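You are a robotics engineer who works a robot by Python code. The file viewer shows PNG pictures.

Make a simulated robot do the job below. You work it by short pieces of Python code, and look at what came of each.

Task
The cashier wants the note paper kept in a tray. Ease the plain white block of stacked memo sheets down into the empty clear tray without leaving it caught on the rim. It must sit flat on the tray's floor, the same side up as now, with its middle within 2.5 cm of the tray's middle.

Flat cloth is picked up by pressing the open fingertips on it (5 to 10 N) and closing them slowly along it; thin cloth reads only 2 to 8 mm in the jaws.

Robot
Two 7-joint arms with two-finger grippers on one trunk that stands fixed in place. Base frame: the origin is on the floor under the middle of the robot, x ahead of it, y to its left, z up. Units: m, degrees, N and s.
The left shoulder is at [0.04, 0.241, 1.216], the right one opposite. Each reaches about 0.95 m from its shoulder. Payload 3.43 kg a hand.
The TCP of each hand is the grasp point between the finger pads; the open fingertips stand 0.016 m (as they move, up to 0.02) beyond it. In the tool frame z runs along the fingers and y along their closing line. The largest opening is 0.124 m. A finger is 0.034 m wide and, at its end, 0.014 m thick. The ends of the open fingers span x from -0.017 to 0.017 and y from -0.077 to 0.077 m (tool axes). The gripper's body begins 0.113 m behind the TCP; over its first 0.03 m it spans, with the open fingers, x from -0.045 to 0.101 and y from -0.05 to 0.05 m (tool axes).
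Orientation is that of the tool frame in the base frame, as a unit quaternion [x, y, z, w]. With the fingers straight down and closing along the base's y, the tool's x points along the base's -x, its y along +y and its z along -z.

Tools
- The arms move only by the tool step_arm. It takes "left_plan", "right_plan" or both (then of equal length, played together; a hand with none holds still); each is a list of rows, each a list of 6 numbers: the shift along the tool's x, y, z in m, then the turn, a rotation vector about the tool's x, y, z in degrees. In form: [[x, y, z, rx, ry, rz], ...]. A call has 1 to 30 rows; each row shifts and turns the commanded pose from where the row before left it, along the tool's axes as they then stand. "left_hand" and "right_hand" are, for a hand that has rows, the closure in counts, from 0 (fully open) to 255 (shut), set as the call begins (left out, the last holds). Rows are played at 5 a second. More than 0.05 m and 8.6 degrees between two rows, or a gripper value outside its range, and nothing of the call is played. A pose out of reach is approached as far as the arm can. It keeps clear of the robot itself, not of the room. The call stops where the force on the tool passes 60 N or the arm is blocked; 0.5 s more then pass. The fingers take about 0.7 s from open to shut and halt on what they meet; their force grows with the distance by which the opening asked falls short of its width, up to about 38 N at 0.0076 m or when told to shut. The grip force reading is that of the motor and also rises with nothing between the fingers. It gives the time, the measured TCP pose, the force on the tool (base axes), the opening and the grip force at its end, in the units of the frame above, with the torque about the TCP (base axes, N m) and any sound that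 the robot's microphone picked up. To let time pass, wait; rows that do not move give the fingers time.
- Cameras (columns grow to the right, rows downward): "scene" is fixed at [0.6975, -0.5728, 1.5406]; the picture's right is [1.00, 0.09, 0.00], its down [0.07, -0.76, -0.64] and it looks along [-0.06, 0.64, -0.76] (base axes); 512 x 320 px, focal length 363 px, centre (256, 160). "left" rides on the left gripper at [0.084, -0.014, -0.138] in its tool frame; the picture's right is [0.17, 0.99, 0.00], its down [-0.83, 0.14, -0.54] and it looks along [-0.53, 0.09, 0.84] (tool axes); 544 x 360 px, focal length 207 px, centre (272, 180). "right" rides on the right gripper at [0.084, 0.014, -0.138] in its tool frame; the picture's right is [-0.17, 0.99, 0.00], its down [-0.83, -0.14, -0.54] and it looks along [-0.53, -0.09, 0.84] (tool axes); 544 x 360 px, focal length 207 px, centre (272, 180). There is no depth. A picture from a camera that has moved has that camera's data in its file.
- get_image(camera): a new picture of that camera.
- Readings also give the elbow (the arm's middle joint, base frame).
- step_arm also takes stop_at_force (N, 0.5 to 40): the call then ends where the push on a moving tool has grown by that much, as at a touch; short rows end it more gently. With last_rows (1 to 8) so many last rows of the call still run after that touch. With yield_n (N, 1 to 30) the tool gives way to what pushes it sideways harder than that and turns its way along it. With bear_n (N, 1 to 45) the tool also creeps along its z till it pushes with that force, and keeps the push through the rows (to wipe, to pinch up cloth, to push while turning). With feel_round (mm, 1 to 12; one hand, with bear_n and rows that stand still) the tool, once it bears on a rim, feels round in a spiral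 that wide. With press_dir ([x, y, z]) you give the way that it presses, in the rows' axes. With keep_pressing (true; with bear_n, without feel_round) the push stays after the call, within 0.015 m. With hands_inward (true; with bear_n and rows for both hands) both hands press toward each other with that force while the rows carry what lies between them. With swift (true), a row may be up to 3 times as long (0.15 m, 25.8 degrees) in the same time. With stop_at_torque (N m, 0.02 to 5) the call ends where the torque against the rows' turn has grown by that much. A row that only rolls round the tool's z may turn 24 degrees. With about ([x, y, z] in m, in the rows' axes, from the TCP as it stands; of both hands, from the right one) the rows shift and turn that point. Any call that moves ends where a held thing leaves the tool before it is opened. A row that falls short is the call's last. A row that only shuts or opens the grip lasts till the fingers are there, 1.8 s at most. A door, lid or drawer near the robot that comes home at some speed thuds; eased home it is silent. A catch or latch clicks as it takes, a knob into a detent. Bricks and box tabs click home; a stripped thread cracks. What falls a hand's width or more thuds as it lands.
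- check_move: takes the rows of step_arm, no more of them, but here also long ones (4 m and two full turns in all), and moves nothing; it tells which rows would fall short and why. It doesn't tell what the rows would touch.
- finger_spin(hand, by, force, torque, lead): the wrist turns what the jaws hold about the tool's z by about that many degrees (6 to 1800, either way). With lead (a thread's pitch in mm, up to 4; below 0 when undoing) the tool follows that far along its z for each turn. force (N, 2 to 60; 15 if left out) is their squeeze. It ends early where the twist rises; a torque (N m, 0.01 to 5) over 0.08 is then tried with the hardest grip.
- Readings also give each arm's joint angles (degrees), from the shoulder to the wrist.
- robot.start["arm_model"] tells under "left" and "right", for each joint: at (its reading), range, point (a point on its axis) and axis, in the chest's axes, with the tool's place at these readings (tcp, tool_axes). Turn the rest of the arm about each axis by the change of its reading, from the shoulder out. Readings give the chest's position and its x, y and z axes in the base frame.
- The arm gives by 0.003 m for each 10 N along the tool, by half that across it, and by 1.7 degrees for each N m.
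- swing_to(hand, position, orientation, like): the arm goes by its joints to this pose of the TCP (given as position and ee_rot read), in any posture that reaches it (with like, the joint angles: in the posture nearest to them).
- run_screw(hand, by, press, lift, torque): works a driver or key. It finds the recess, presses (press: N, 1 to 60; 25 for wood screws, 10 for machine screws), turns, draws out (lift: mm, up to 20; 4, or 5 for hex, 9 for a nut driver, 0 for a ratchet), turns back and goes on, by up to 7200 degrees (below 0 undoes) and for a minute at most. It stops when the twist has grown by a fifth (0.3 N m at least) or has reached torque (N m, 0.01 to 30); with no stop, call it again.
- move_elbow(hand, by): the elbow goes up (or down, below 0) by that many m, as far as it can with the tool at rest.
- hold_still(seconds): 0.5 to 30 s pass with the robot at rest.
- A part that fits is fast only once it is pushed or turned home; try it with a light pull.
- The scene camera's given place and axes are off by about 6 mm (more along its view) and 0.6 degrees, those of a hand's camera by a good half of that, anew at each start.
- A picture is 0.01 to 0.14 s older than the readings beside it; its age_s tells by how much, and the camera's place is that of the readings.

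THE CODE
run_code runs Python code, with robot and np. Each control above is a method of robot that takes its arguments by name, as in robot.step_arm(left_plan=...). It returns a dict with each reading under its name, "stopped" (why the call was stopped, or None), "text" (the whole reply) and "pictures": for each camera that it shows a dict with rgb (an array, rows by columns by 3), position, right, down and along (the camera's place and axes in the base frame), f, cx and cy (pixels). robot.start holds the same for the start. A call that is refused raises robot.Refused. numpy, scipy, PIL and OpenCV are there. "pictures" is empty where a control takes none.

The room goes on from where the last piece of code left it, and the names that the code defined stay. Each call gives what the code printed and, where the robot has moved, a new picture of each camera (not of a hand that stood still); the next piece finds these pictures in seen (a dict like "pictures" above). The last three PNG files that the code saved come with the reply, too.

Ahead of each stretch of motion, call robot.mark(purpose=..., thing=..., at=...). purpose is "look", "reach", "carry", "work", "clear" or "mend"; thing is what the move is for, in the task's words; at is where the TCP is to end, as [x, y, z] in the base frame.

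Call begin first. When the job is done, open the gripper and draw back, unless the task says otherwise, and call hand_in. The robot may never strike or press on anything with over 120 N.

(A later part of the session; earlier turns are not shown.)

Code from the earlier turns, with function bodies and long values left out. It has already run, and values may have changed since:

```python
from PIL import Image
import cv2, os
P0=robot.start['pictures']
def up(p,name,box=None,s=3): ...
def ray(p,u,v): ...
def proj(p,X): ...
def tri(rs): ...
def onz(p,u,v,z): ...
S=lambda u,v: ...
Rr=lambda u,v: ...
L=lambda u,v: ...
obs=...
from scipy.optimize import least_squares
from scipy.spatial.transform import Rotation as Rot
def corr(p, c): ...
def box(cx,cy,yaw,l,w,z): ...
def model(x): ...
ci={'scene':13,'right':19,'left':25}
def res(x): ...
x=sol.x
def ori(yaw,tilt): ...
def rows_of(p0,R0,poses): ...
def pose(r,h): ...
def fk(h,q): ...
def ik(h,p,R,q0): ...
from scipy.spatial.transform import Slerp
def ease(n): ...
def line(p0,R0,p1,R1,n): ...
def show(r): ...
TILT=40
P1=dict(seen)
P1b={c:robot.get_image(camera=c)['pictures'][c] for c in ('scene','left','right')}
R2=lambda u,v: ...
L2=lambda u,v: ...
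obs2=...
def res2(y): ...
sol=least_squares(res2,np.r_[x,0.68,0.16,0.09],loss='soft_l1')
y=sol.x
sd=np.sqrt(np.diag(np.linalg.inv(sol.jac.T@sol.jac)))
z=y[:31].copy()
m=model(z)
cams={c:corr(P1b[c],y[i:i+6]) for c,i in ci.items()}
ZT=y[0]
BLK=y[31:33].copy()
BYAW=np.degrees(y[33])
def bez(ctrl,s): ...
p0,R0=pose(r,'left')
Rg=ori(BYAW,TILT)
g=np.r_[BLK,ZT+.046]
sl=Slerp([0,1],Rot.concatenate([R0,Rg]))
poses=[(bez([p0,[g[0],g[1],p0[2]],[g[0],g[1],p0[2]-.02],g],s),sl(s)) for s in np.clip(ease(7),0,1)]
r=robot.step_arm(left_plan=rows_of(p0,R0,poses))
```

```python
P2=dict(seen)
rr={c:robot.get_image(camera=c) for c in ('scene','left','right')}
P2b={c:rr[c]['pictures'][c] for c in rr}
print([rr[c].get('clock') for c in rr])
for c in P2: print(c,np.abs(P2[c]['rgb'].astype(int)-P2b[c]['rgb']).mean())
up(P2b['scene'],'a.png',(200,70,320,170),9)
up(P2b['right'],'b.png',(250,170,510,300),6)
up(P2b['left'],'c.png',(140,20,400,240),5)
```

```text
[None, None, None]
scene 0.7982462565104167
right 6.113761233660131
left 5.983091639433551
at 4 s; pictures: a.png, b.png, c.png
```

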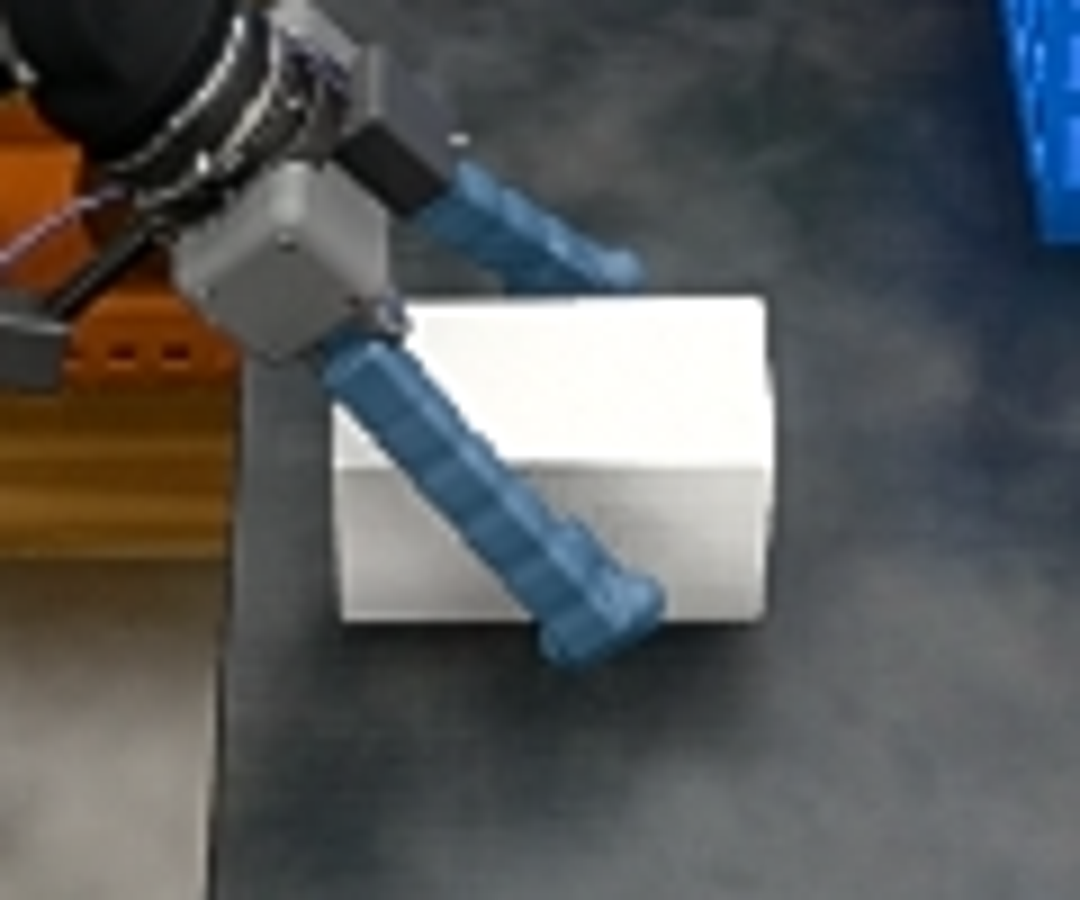

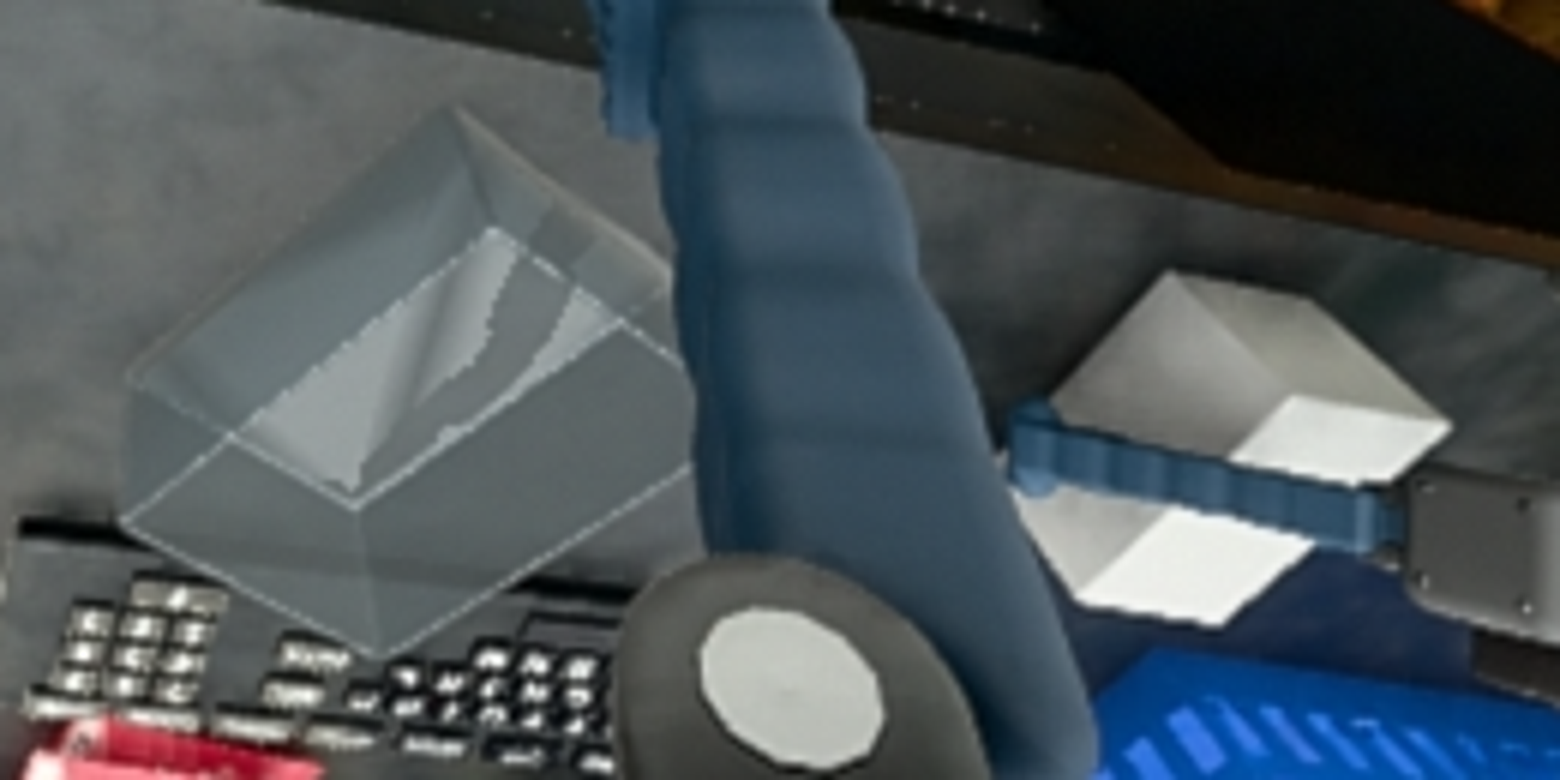

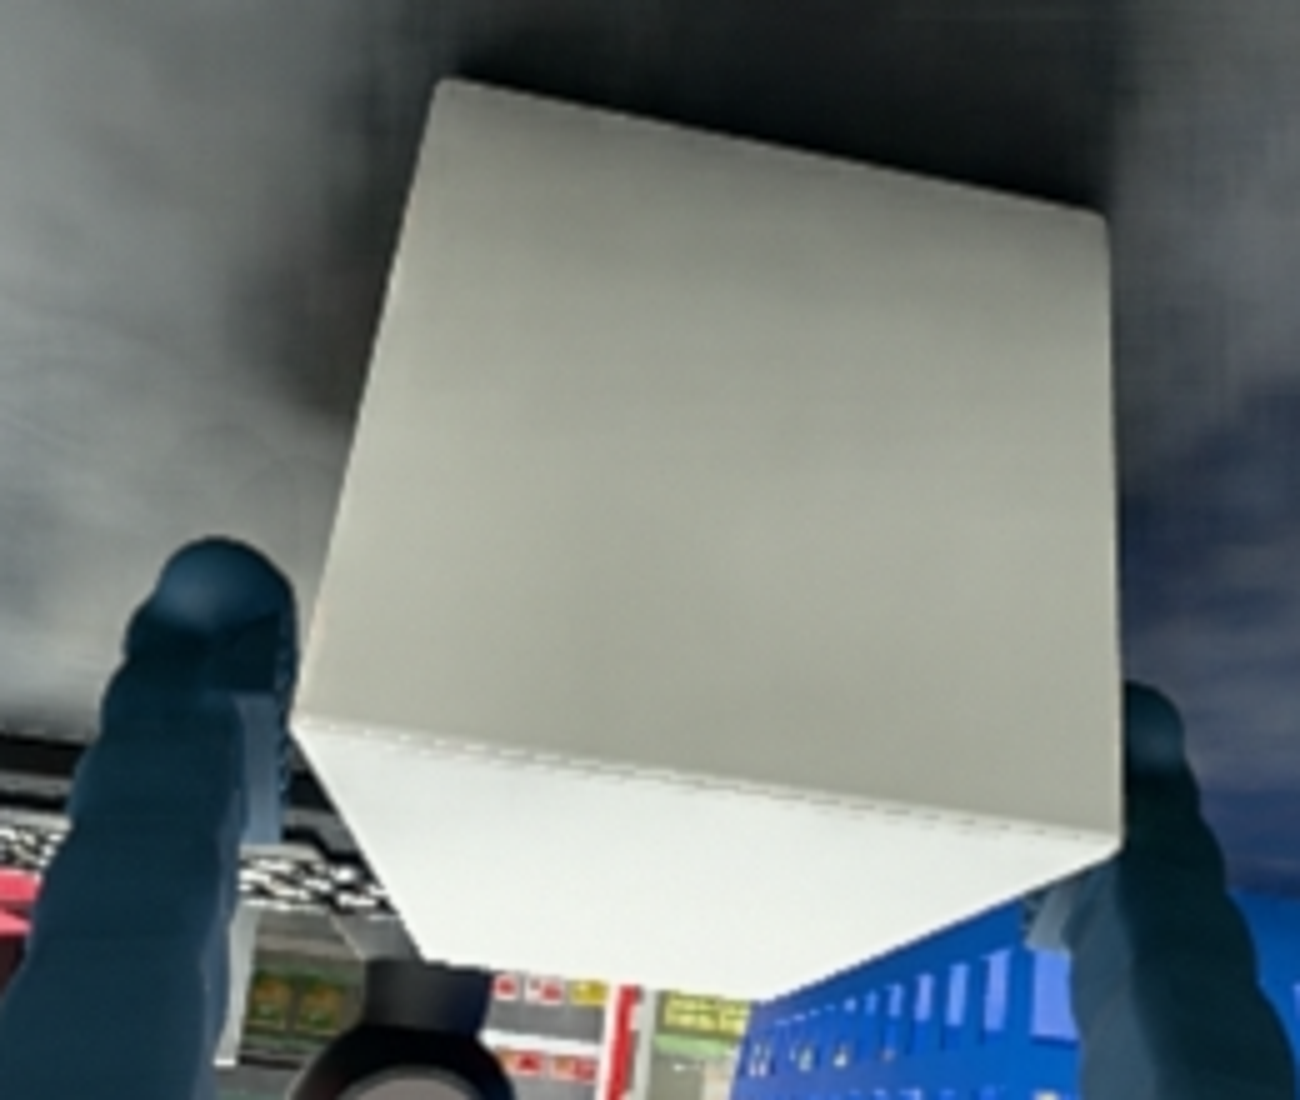

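```python
S3=lambda u,v:('scene',200+u/9,70+v/9)
L3=lambda u,v:('left',140+u/5,20+v/5)
obs3={'A':[S3(331,468),R2(1290,395),L3(289,715)],'B':[S3(777,467),R2(1078,599),L3(424,961)],'C':[S3(764,297),R2(1222,626),L3(765,1000)],'D':[R2(1453,425),L3(1125,843)],
"A'":[S3(342,621),R2(1168,268),L3(438,76)],"B'":[S3(764,620)],"D'":[R2(1308,296),L3(1107,213)]}
def res3(w):
    r=list(res2(w[:34]));z=w[:31].copy();z[1:4]=w[34:37];m=model(z)
    cs={c:corr(P2b[c],w[i:i+6]) for c,i in ci.items()}
    for k,o in obs3.items():
        for c,u,v in o: r+=list((proj(cs[c],m[k])-[u,v])/(1.0 if c=='left' else 0.5))
    return np.array(r)
sol=least_squares(res3,np.r_[y,0.66,0.15,0.09],loss='soft_l1');w=sol.x
sd=np.sqrt(np.diag(np.linalg.inv(sol.jac.T@sol.jac)))
print(np.round(w[:13],4),np.round(sd[:13],4),np.degrees(w[[3,9,33,36]]),w[31:].round(4),sd[31:].round(4))
for c,i in ci.items():print(c,np.round(w[i:i+3],4),np.round(np.degrees(w[i+3:i+6]),2))
z=w[:31].copy();z[1:4]=w[34:37];m=model(z);cams={c:corr(P2b[c],w[i:i+6]) for c,i in ci.items()}
for k,o in obs3.items():print(k,[(c,np.round(proj(cams[c],m[k])-[u,v],1).tolist()) for c,u,v in o])
```

```text
[ 0.7991  0.7406  0.1784  0.0999  0.1291  0.0691  0.0674  0.7338 -0.1915
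 -0.3621  0.1922  0.1425  0.077 ] [0.0028 0.0016 0.0039 0.0052 0.001  0.0006 0.0006 0.0015 0.0024 0.0046
 0.0015 0.0012 0.0011] [  5.7252941  -20.74912416   5.75208353   5.26132754] [0.6733 0.1442 0.1004 0.6642 0.1398 0.0918] [0.0019 0.0039 0.0067 0.0018 0.004  0.0061]
scene [ 0.0061  0.0031 -0.0005] [-0.84  0.35 -0.11]
right [-0.0041 -0.0002 -0.0009] [-0.22 -0.04  0.01]
left [-0.0119  0.0018 -0.0007] [-0.19  0.11 -0.39]
A [('scene', [1.1, -0.8]), ('right', [0.7, 0.2]), ('left', [-1.5, -0.1])]
B [('scene', [0.8, -0.7]), ('right', [-0.4, 0.3]), ('left', [-0.1, -1.4])]
C [('scene', [0.7, 0.4]), ('right', [-0.9, -0.5]), ('left', [0.7, -0.2])]
D [('right', [-0.2, 0.1]), ('left', [0.4, -0.2])]
A' [('scene', [0.7, -0.3]), ('right', [-0.1, 0.6]), ('left', [-0.4, -1.4])]
B' [('scene', [0.5, -0.3])]
D' [('right', [0.4, 0.6]), ('left', [1.1, -0.3])]
at 4 s; pictures: none, as the robot has not moved
```

```python
def fitone(P,ob,c,cal,dims,free_z=True,z0=0.795):
    cam=corr(P[c],cal)
    def f(a):
        z=x.copy();z[0]=a[3] if free_z else z0;z[1:4]=a[:3];z[4:7]=dims;m=model(z)
        return np.concatenate([proj(cam,m[k])-[u,v] for k,o in ob.items() for cc,u,v in o if cc==c and k[0] in 'ABCD' and k not in('B1','B2','B3','B4')])
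    s=least_squares(f,[.66,.15,.09,.795]);return s.x[:2].round(4),round(np.degrees(s.x[2]),1),s.x[3].round(4),np.abs(s.fun).max().round(2)
dims=x[4:7]
for nm,P,ob in (('t0',P0,obs),('t1',P1b,obs2),('t2',P2b,obs3)):
    for c in ('scene','right','left'):
        print(nm,c,fitone(P,ob,c,x[ci[c]:ci[c]+6],dims,free_z=(c=='left' and nm!='t0')))
pl,Rl=pose(r,'left')
print({k:np.round(v,4) for k,v in P2b['left'].items() if k!='rgb'})
print(Rl.inv().apply(np.array(P2b['left']['position'])-pl))
for yy in (-.062,.062,-.077,.077):
    print(yy,[proj(P2b['left'],pl+Rl.apply([xx,yy,zz])).round(1) for xx,zz in ((.017,.016),(.017,0),(0,0))], proj(cams['scene'],pl+Rl.apply([0,yy,.016])).round(1),proj(corr(P2b['scene'],x[13:19]),pl+Rl.apply([0,yy,.016])).round(1))
```

```text
t0 scene (array([0.7387, 0.1874]), np.float64(5.2), np.float64(0.795), np.float64(0.79))
t0 right (array([0.7388, 0.1876]), np.float64(5.8), np.float64(0.795), np.float64(0.65))
t0 left (array([0.7388, 0.1875]), np.float64(5.3), np.float64(0.795), np.float64(0.46))
t1 scene (array([0.6741, 0.1563]), np.float64(5.2), np.float64(0.795), np.float64(0.4))
t1 right (array([0.6672, 0.1477]), np.float64(5.4), np.float64(0.795), np.float64(0.61))
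t1 left (array([0.6712, 0.1545]), np.float64(5.1), np.float64(0.7958), np.float64(0.4))
t2 scene (array([0.6601, 0.1482]), np.float64(5.3), np.float64(0.795), np.float64(0.64))
t2 right (array([0.6573, 0.1444]), np.float64(5.8), np.float64(0.795), np.float64(0.53))
t2 left (array([0.6639, 0.1506]), np.float64(4.9), np.float64(0.796), np.float64(1.1))
{'position': array([0.5212, 0.1259, 0.8902]), 'right': array([-0.218 ,  0.9701, -0.1063]), 'down': array([0.274 , 0.1654, 0.9474]), 'along': array([ 0.9367,  0.1775, -0.3019]), 'f': np.float64(207.1), 'cx': np.float64(272.0), 'cy': np.float64(180.0), 'age_s': np.float64(0.126)}
[ 0.08230018 -0.01214654 -0.13731967]
-0.062 [array([194.8, 134.1]), array([187.6, 142.1]), array([188.8, 163.2])] [269.1 136.1] [269.8 137.7]
0.062 [array([348.4, 158. ]), array([354.9, 167.5]), array([346.9, 185.8])] [267.6 104.8] [268.1 106.3]
-0.077 [array([174.8, 131. ]), array([165.7, 138.8]), array([168.2, 160.2])] [269.3 140.3] [270.  141.8]
0.077 [array([365.7, 160.7]), array([373.6, 170.3]), array([364.7, 188.4])] [267.5 101.3] [267.9 102.8]
at 4 s; pictures: none, as the robot has not moved
```

```python
p0,R0=pose(r,'left');g=np.array([0.6615,0.1503,0.838])
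robot.mark(purpose='reach',thing='white block of memo sheets',at=g.round(3).tolist())
r=robot.step_arm(left_plan=rows_of(p0,R0,[(g,R0)]*4),left_hand=255);show(r)
```

```text
clock: 5.7
left_position: [0.6624, 0.1522, 0.8392]
left_ee_rot: [-0.045, 0.938, 0.017, 0.342]
left_contact_force: [-0.3, 0.5, -1.0]
left_mean force: [-0.09, 0.2, 0.54]
left_moment: [-0.06, 0.03, 0.02]
left_gripper_width: 0.0699
left_grasp_force: 38.1
left_joint angles: [55.7, 32.1, -73.1, 96.1, 50.1, -88.6, 96.3]
left_elbow: [0.3141, 0.4109, 1.0377]
right_position: [0.4808, -0.3898, 1.0488]
right_ee_rot: [-0.24, 0.971, -0.001, 0.001]
right_contact_force: [-0.4, -0.3, 0.0]
right_mean force: [-0.23, 0.09, -0.04]
right_moment: [0.0, -0.01, 0.01]
right_gripper_width: 0.1239
right_grasp_force: 0.0
right_joint angles: [88.9, 67.6, -76.1, 106.2, 139.0, -128.4, 57.1]
right_elbow: [0.2086, -0.5695, 1.2217]
left joints allow a turn about the tool's z of: [300.0, -130.0]
chest position: [-0.0006, 0.0002, 1.2155]
chest axes: [[1.0, 0.0, 0.0], [0.0, 1.0, 0.0], [0.0, 0.0, 1.0]]
at 6 s; pictures: scene, left
```

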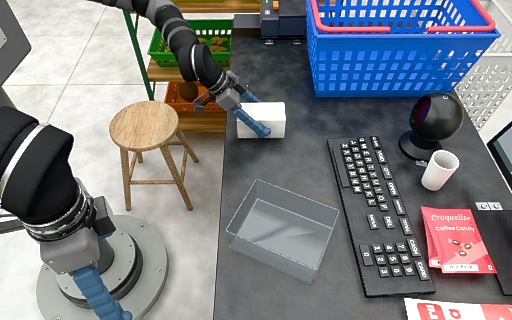

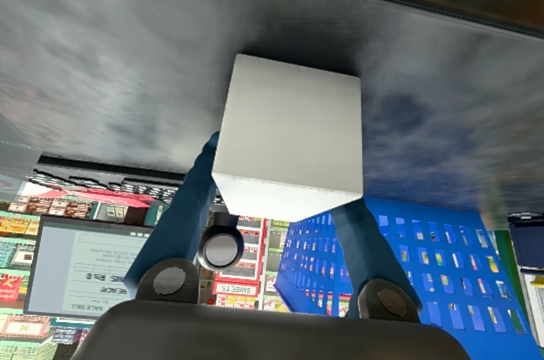

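```python
P3=dict(seen);r_grasp=r
p0,R0=pose(r,'left');TRY=np.array([0.732,-0.186]);TYAW=-20.8
Rp=ori(TYAW,TILT);hov=np.r_[TRY,0.945]
ctrl=[p0,p0+[0,0,.13],[p0[0]+.015,p0[1]-.04,0.985],[hov[0]-.01,hov[1]+.07,0.965],hov]
ss=np.linspace(0,1,400);pts=np.array([bez(ctrl,s) for s in ss]);al=np.r_[0,np.cumsum(np.linalg.norm(np.diff(pts,axis=0),axis=1))]
sl=Slerp([0,1],Rot.concatenate([R0,Rp]));poses=[]
for e in ease(15):
    p=bez(ctrl,np.interp(e*al[-1],al,ss));f=np.clip((e-.1)/.9,0,1);poses.append((p,sl(f)))
print(np.round([p for p,_ in poses],3))
lp=rows_of(p0,R0,poses);chk=robot.check_move(left_plan=lp)['text'];print(chk)
if 'every row is in reach' in chk:
    robot.mark(purpose='carry',thing='white block of memo sheets',at=hov.round(3).tolist())
    r=robot.step_arm(left_plan=lp);show(r)
```

```text
[[ 0.662  0.152  0.845]
 [ 0.663  0.152  0.86 ]
 [ 0.663  0.149  0.884]
 [ 0.666  0.141  0.913]
 [ 0.671  0.12   0.941]
 [ 0.679  0.085  0.958]
 [ 0.688  0.044  0.965]
 [ 0.697  0.002  0.967]
 [ 0.705 -0.039  0.965]
 [ 0.713 -0.078  0.962]
 [ 0.72  -0.113  0.958]
 [ 0.725 -0.143  0.954]
 [ 0.729 -0.166  0.95 ]
 [ 0.731 -0.181  0.946]
 [ 0.732 -0.186  0.945]]
every row is in reach
clock: 9.1
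left_position: [0.7324, -0.187, 0.9458]
left_ee_rot: [0.167, 0.926, -0.062, 0.334]
left_contact_force: [-0.2, -0.4, -2.7]
left_moment: [-0.02, 0.03, 0.02]
left_gripper_width: 0.0699
left_grasp_force: 37.6
left_joint angles: [73.4, -12.9, -72.0, 47.0, 59.0, -73.4, 61.6]
left_elbow: [0.379, 0.1292, 1.1275]
right_position: [0.4809, -0.3898, 1.0487]
right_ee_rot: [-0.241, 0.971, -0.001, 0.0]
right_contact_force: [-0.2, 0.2, 0.1]
right_moment: [-0.01, 0.03, 0.02]
right_gripper_width: 0.1239
right_grasp_force: 0.2
right_joint angles: [89.0, 67.5, -76.1, 106.2, 139.0, -128.5, 57.1]
right_elbow: [0.2086, -0.5695, 1.2217]
left joints allow a turn about the tool's z of: [240.0, -120.0]
chest position: [-0.0004, 0.0001, 1.2155]
chest axes: [[1.0, 0.0, -0.0001], [0.0, 1.0, 0.0001], [0.0001, -0.0001, 1.0]]
at 9 s; pictures: scene, left
```

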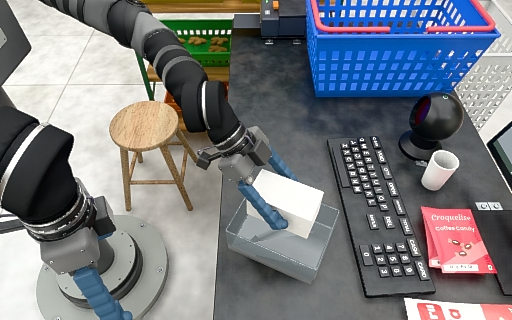

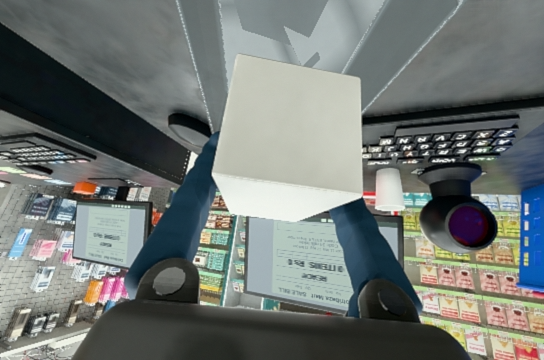

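```python
P4={c:robot.get_image(camera=c)['pictures'][c] for c in ('scene','left','right')}
def overlay(p,cal,boxes,name,crop,s):
    cam=corr(p,cal);im=np.array(Image.fromarray(p['rgb']).crop(crop).resize(((crop[2]-crop[0])*s,(crop[3]-crop[1])*s),Image.BICUBIC))
    for top,bot,col in boxes:
        segs=[(top[i],top[(i+1)%4]) for i in range(4)]+[(bot[i],bot[(i+1)%4]) for i in range(4)]+list(zip(top,bot))
        for a,b in segs:
            for t in np.linspace(0,1,14):
                Xp=a+(b-a)*t
                if (Xp-cam['position'])@cam['along']>0.02:
                    q=(proj(cam,Xp)-crop[:2])*s;cv2.circle(im,(int(q[0]),int(q[1])),2,col,-1)
    Image.fromarray(im).save(name)
trayB=(box(*x[7:12],x[0]+x[12]),box(*x[7:12],x[0]),(255,0,0))
pg,Rgm=pose(r_grasp,'left')
bt=box(0.6635,0.1518,np.radians(5.4),x[4],x[5],x[0]+x[6]+.001);bb=box(0.6635,0.1518,np.radians(5.4),x[4],x[5],x[0]+.001)
loc=[Rgm.inv().apply(np.array(b)-pg) for b in (bt,bb)]
pl,Rl=pose(r,'left');blkB=(pl+Rl.apply(loc[0]),pl+Rl.apply(loc[1]),(0,200,0))
print(blkB[1].round(4),blkB[1].mean(0).round(4))
overlay(P4['scene'],x[13:19],[trayB,blkB],'a.png',(190,130,360,300),6)
overlay(P4['right'],x[19:25],[trayB,blkB],'b.png',(250,170,450,320),6)
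overlay(P4['left'],x[25:31],[trayB,blkB],'c.png',(140,0,490,240),4)
```

```text
[[ 0.6598 -0.1977  0.903 ]
 [ 0.7813 -0.2435  0.9022]
 [ 0.8059 -0.1781  0.9019]
 [ 0.6844 -0.1324  0.9027]] [ 0.7329 -0.1879  0.9025]
at 9 s; pictures: a.png, b.png, c.png
```

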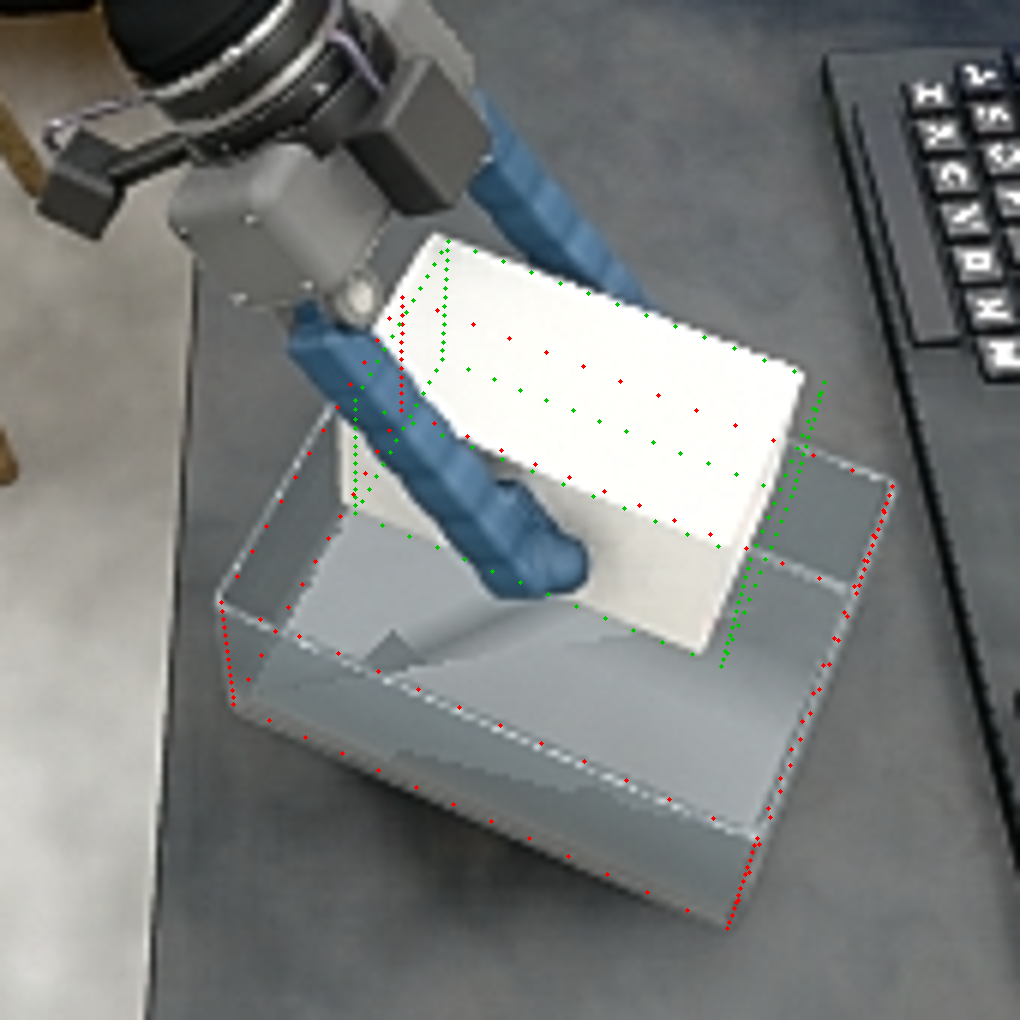

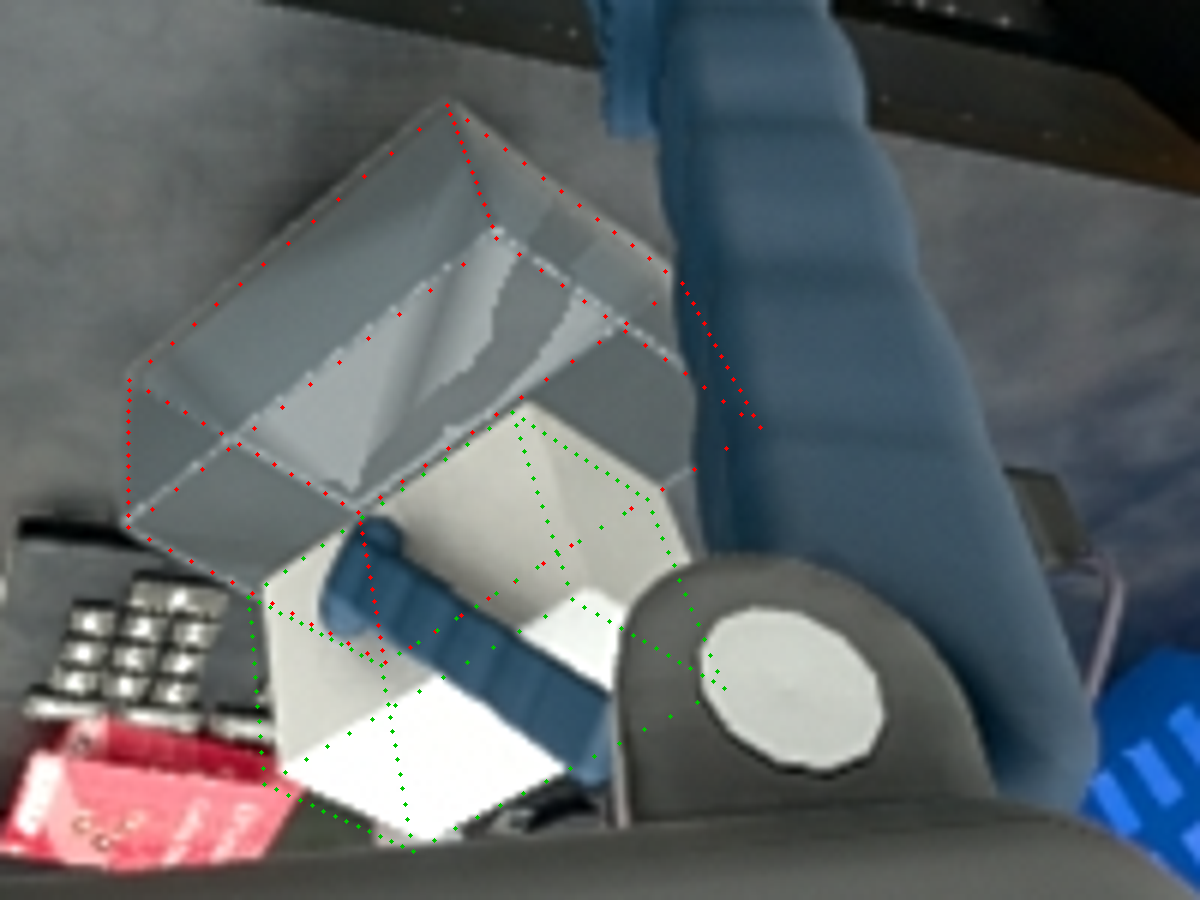

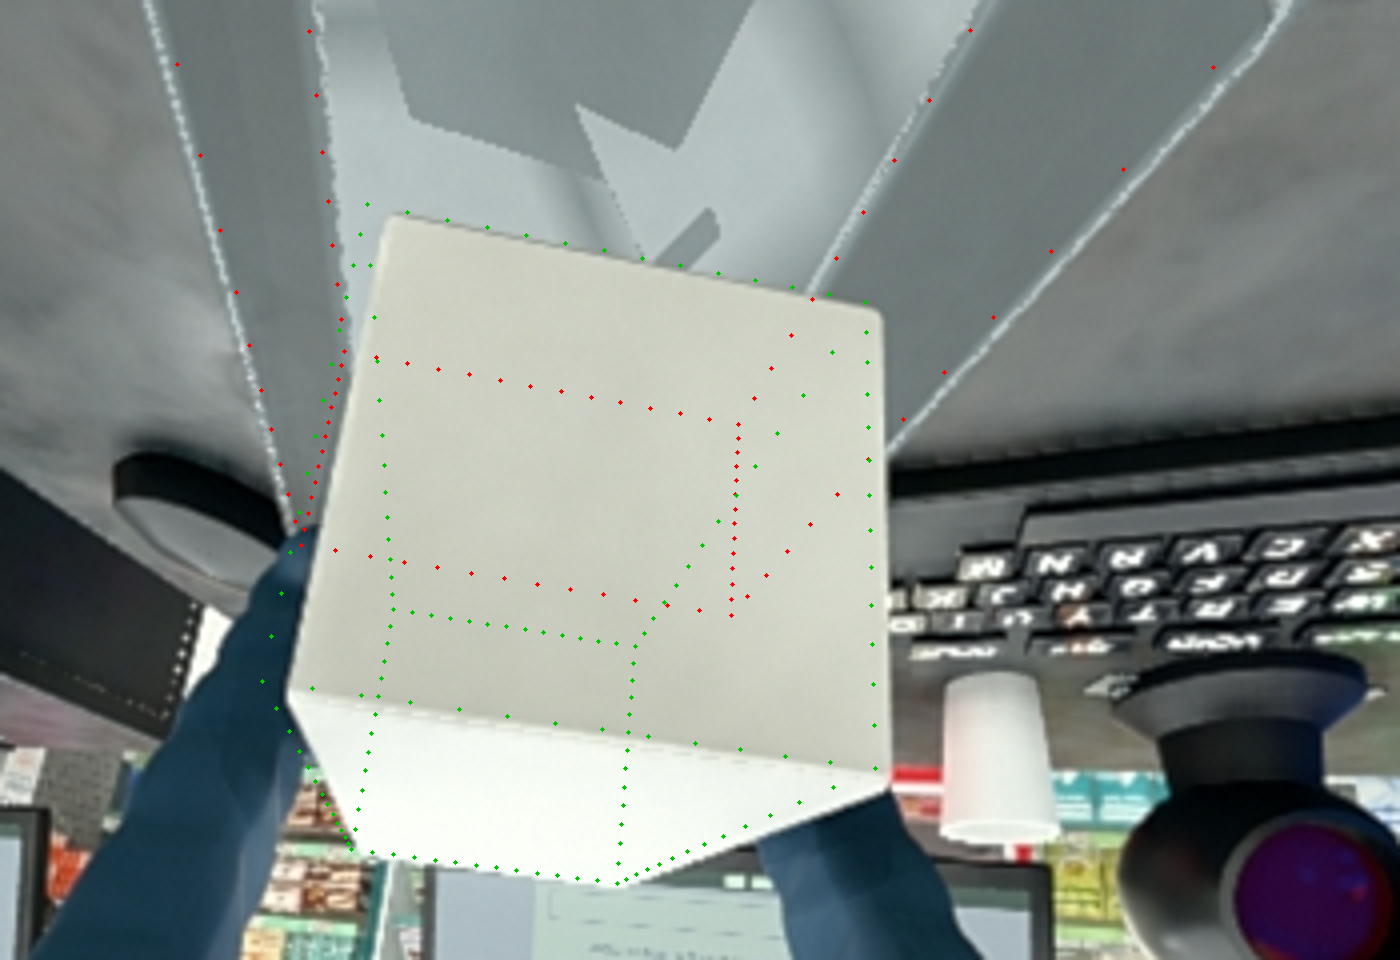

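```python
p0,R0=pose(r,'left');low=np.array([0.7335,-0.187,0.851])
robot.mark(purpose='carry',thing='white block of memo sheets',at=[0.7335,-0.187,0.841])
r=robot.step_arm(left_plan=rows_of(p0,R0,line(p0,R0,low,R0,8)))
print(r['stopped'],r['left_position'],r['left_contact_force'],r['left_moment'])
if r['stopped'] is None and r['left_contact_force'][2]<0:
    p0,R0=pose(r,'left')
    r=robot.step_arm(left_plan=rows_of(p0,R0,[(p0-[0,0,.0015*(i+1)],R0) for i in range(14)]),stop_at_force=3)
show(r)
```

```text
None [0.736, -0.1865, 0.8497] [0.6, -0.2, -3.4] [0.01, 0.0, -0.01]
clock: 13.2
left_position: [0.7349, -0.1861, 0.8427]
left_ee_rot: [0.172, 0.924, -0.063, 0.335]
left_contact_force: [-0.3, -0.2, -1.9]
left_moment: [-0.02, -0.05, 0.0]
left_gripper_width: 0.0699
left_grasp_force: 37.9
left_joint angles: [67.1, -17.2, -76.9, 33.5, 52.5, -57.0, 54.8]
left_elbow: [0.3539, 0.1017, 1.0896]
right_position: [0.4808, -0.3899, 1.0487]
right_ee_rot: [-0.24, 0.971, -0.001, 0.001]
right_contact_force: [0.2, -0.7, 1.1]
right_moment: [-0.03, -0.02, 0.02]
right_gripper_width: 0.1239
right_grasp_force: 0.1
right_joint angles: [88.9, 67.6, -76.1, 106.2, 139.0, -128.4, 57.1]
right_elbow: [0.2086, -0.5695, 1.2217]
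left joints allow a turn about the tool's z of: [230.0, -120.0]
chest position: [-0.0006, 0.0002, 1.2155]
chest axes: [[1.0, -0.0001, 0.0], [0.0001, 1.0, 0.0], [0.0, 0.0, 1.0]]
stopped in row 8 (left hand): the force on the tool changed by as much as was asked; the commanded pose now lies on the row's line, as far along as the tool got
at 13 s; pictures: scene, left
```

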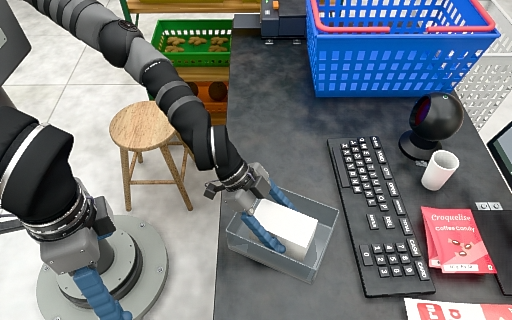

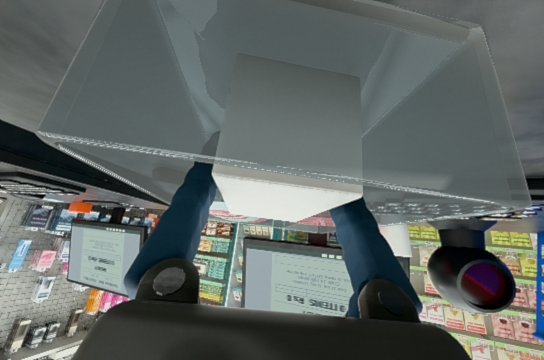

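```python
p0,R0=pose(r,'left')
robot.mark(purpose='clear',thing='white block of memo sheets',at=p0.round(3).tolist())
r=robot.step_arm(left_plan=[[0]*6]*2,left_hand=80);show(r)
```

```text
clock: 13.9
left_position: [0.735, -0.1862, 0.8429]
left_ee_rot: [0.172, 0.924, -0.063, 0.335]
left_contact_force: [-0.2, -0.1, 0.6]
left_mean force: [-0.08, 0.18, -0.72]
left_moment: [0.02, 0.0, 0.04]
left_gripper_width: 0.0849
left_grasp_force: 0.0
left_joint angles: [67.1, -17.2, -76.9, 33.5, 52.5, -57.0, 54.8]
left_elbow: [0.3539, 0.1017, 1.0896]
right_position: [0.4808, -0.3898, 1.0488]
right_ee_rot: [-0.24, 0.971, -0.001, 0.001]
right_contact_force: [-0.3, -0.1, 0.4]
right_mean force: [-0.15, 0.0, 0.16]
right_moment: [-0.02, 0.0, -0.01]
right_gripper_width: 0.1239
right_grasp_force: 0.0
right_joint angles: [88.9, 67.6, -76.1, 106.2, 139.0, -128.4, 57.0]
right_elbow: [0.2086, -0.5695, 1.2217]
left joints allow a turn about the tool's z of: [230.0, -120.0]
chest position: [-0.0006, 0.0002, 1.2155]
chest axes: [[1.0, 0.0, 0.0], [0.0, 1.0, 0.0], [0.0, 0.0, 1.0]]
at 14 s; pictures: scene, left
```

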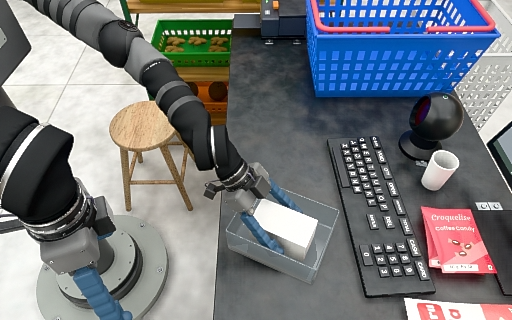

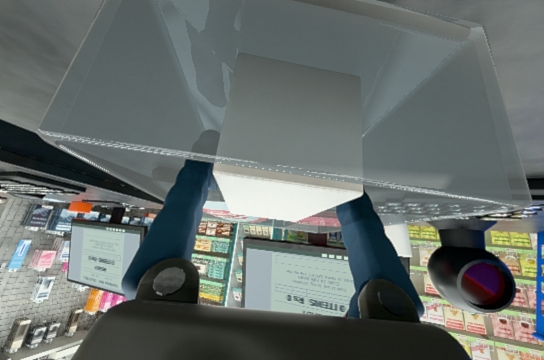

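```python
p0,R0=pose(r,'left');back=np.array([-np.cos(np.radians(TYAW)),-np.sin(np.radians(TYAW)),0])
end=p0+back*.13+[0,0.02,.17]
ctrl=[p0,p0+back*.015+[0,0,.08],p0+back*.04+[0,0,.14],end]
poses=[(bez(ctrl,s),R0) for s in np.clip(ease(10),0,1)]
lp=rows_of(p0,R0,poses);chk=robot.check_move(left_plan=lp)['text'];print(chk)
if 'every row is in reach' in chk:
    robot.mark(purpose='clear',thing='white block of memo sheets',at=end.round(3).tolist())
    r=robot.step_arm(left_plan=lp);show(r)
P5={c:robot.get_image(camera=c)['pictures'][c] for c in ('scene','left','right')}
up(P5['scene'],'a.png',(210,160,360,300),7)
up(P5['right'],'b.png',(250,170,400,300),7)
```

```text
every row is in reach
clock: 16.4
left_position: [0.6142, -0.1202, 1.0107]
left_ee_rot: [0.171, 0.924, -0.063, 0.336]
left_contact_force: [-0.5, 1.2, -0.2]
left_moment: [0.02, 0.01, -0.02]
left_gripper_width: 0.0849
left_grasp_force: 0.1
left_joint angles: [71.1, 5.7, -70.2, 93.7, 70.1, -104.3, 88.9]
left_elbow: [0.3905, 0.2472, 1.1056]
right_position: [0.4807, -0.3899, 1.0487]
right_ee_rot: [-0.24, 0.971, -0.001, 0.001]
right_contact_force: [-0.1, -0.1, -0.6]
right_moment: [0.01, 0.01, 0.01]
right_gripper_width: 0.1239
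right_grasp_force: 0.1
right_joint angles: [88.9, 67.6, -76.1, 106.2, 139.0, -128.4, 57.0]
right_elbow: [0.2086, -0.5695, 1.2217]
left joints allow a turn about the tool's z of: [270.0, -100.0]
chest position: [-0.0006, 0.0002, 1.2155]
chest axes: [[1.0, 0.0, 0.0], [0.0, 1.0, 0.0], [0.0, 0.0, 1.0]]
at 16 s; pictures: scene, left, a.png, b.png
```

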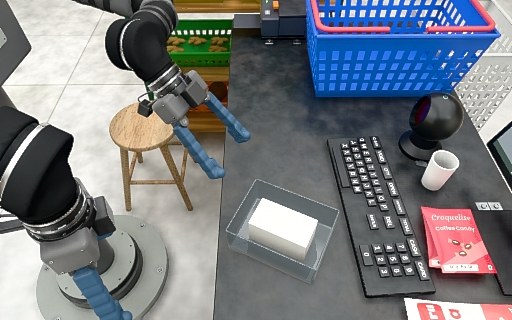

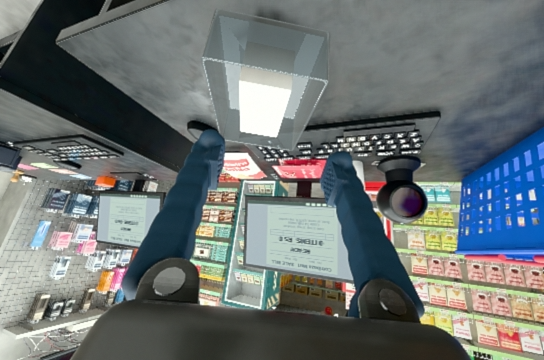

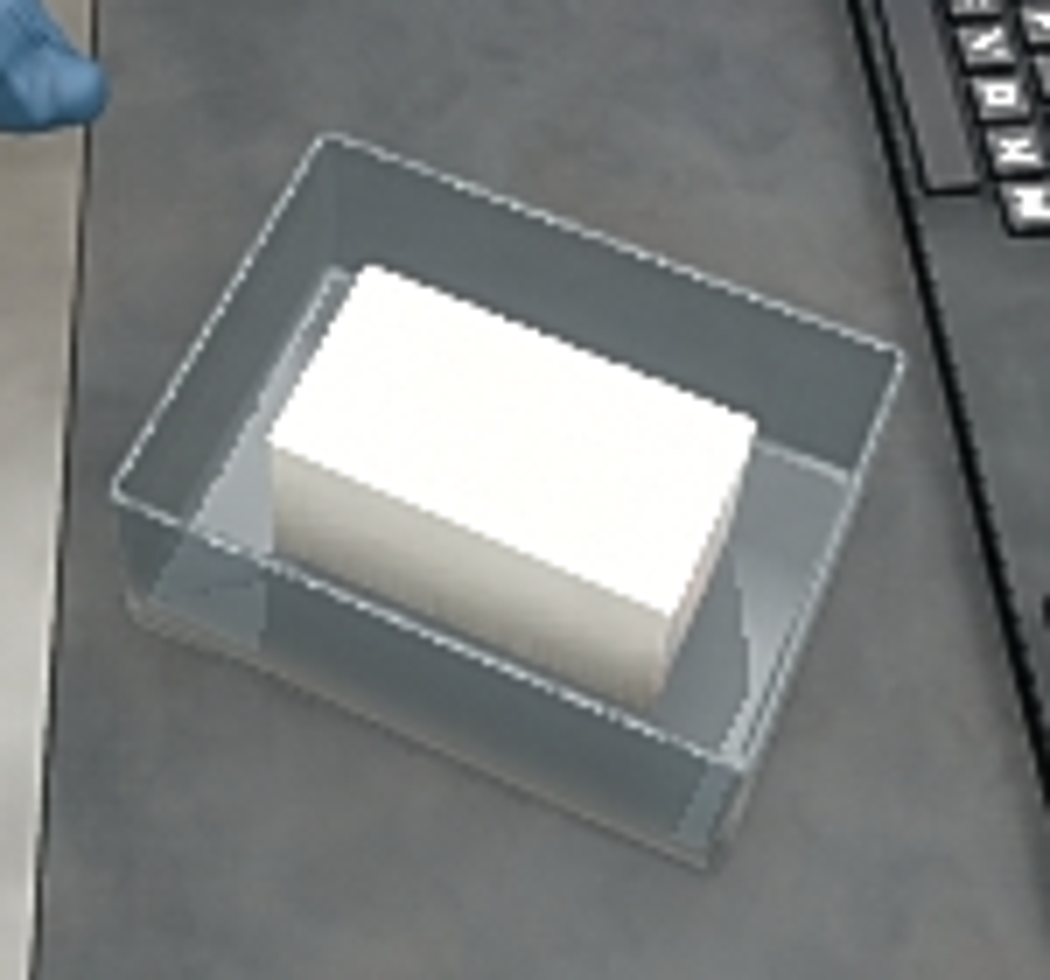

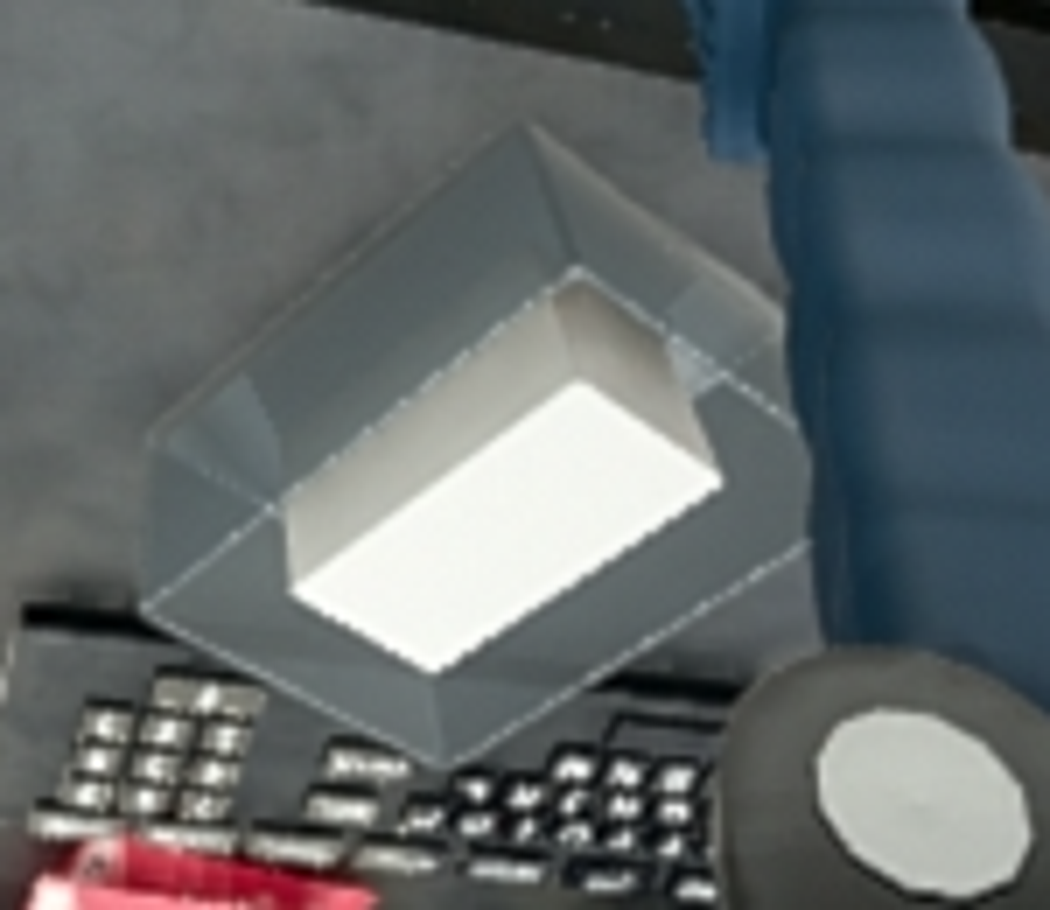

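```python
cs=corr(P5['scene'],x[13:19]);cr=corr(P5['right'],x[19:25])
def T(s,q): return tri([ray(cs,210+s[0]/7,160+s[1]/7),ray(cr,250+q[0]/7,170+q[1]/7)])[0]
B=np.array([T((268,438),(579,378)),T((670,613),(291,595)),T((758,423),(434,677)),T((368,263),(724,484))])
Tr=np.array([T((112,492),(577,268)),T((742,768),(143,609)),T((906,354),(444,769))])
print(B.round(4),Tr.round(4),sep='\n')
tc=(Tr[0]+Tr[2])/2;print('offset',(B.mean(0)-tc).round(4),'tray moved',(tc[:2]-x[7:9]).round(4))
```

```text
[[ 0.6569 -0.1933  0.8646]
 [ 0.7764 -0.2414  0.8675]
 [ 0.8033 -0.1764  0.8665]
 [ 0.6825 -0.1292  0.8664]]
[[ 0.6134 -0.2183  0.871 ]
 [ 0.7952 -0.2877  0.871 ]
 [ 0.8484 -0.1519  0.8705]]
offset [-0.0012  0.     -0.0045] tray moved [-0.0002  0.    ]
at 16 s; pictures: none, as the robot has not moved
```

Request:
hand_in()

```text
Handed in.
```

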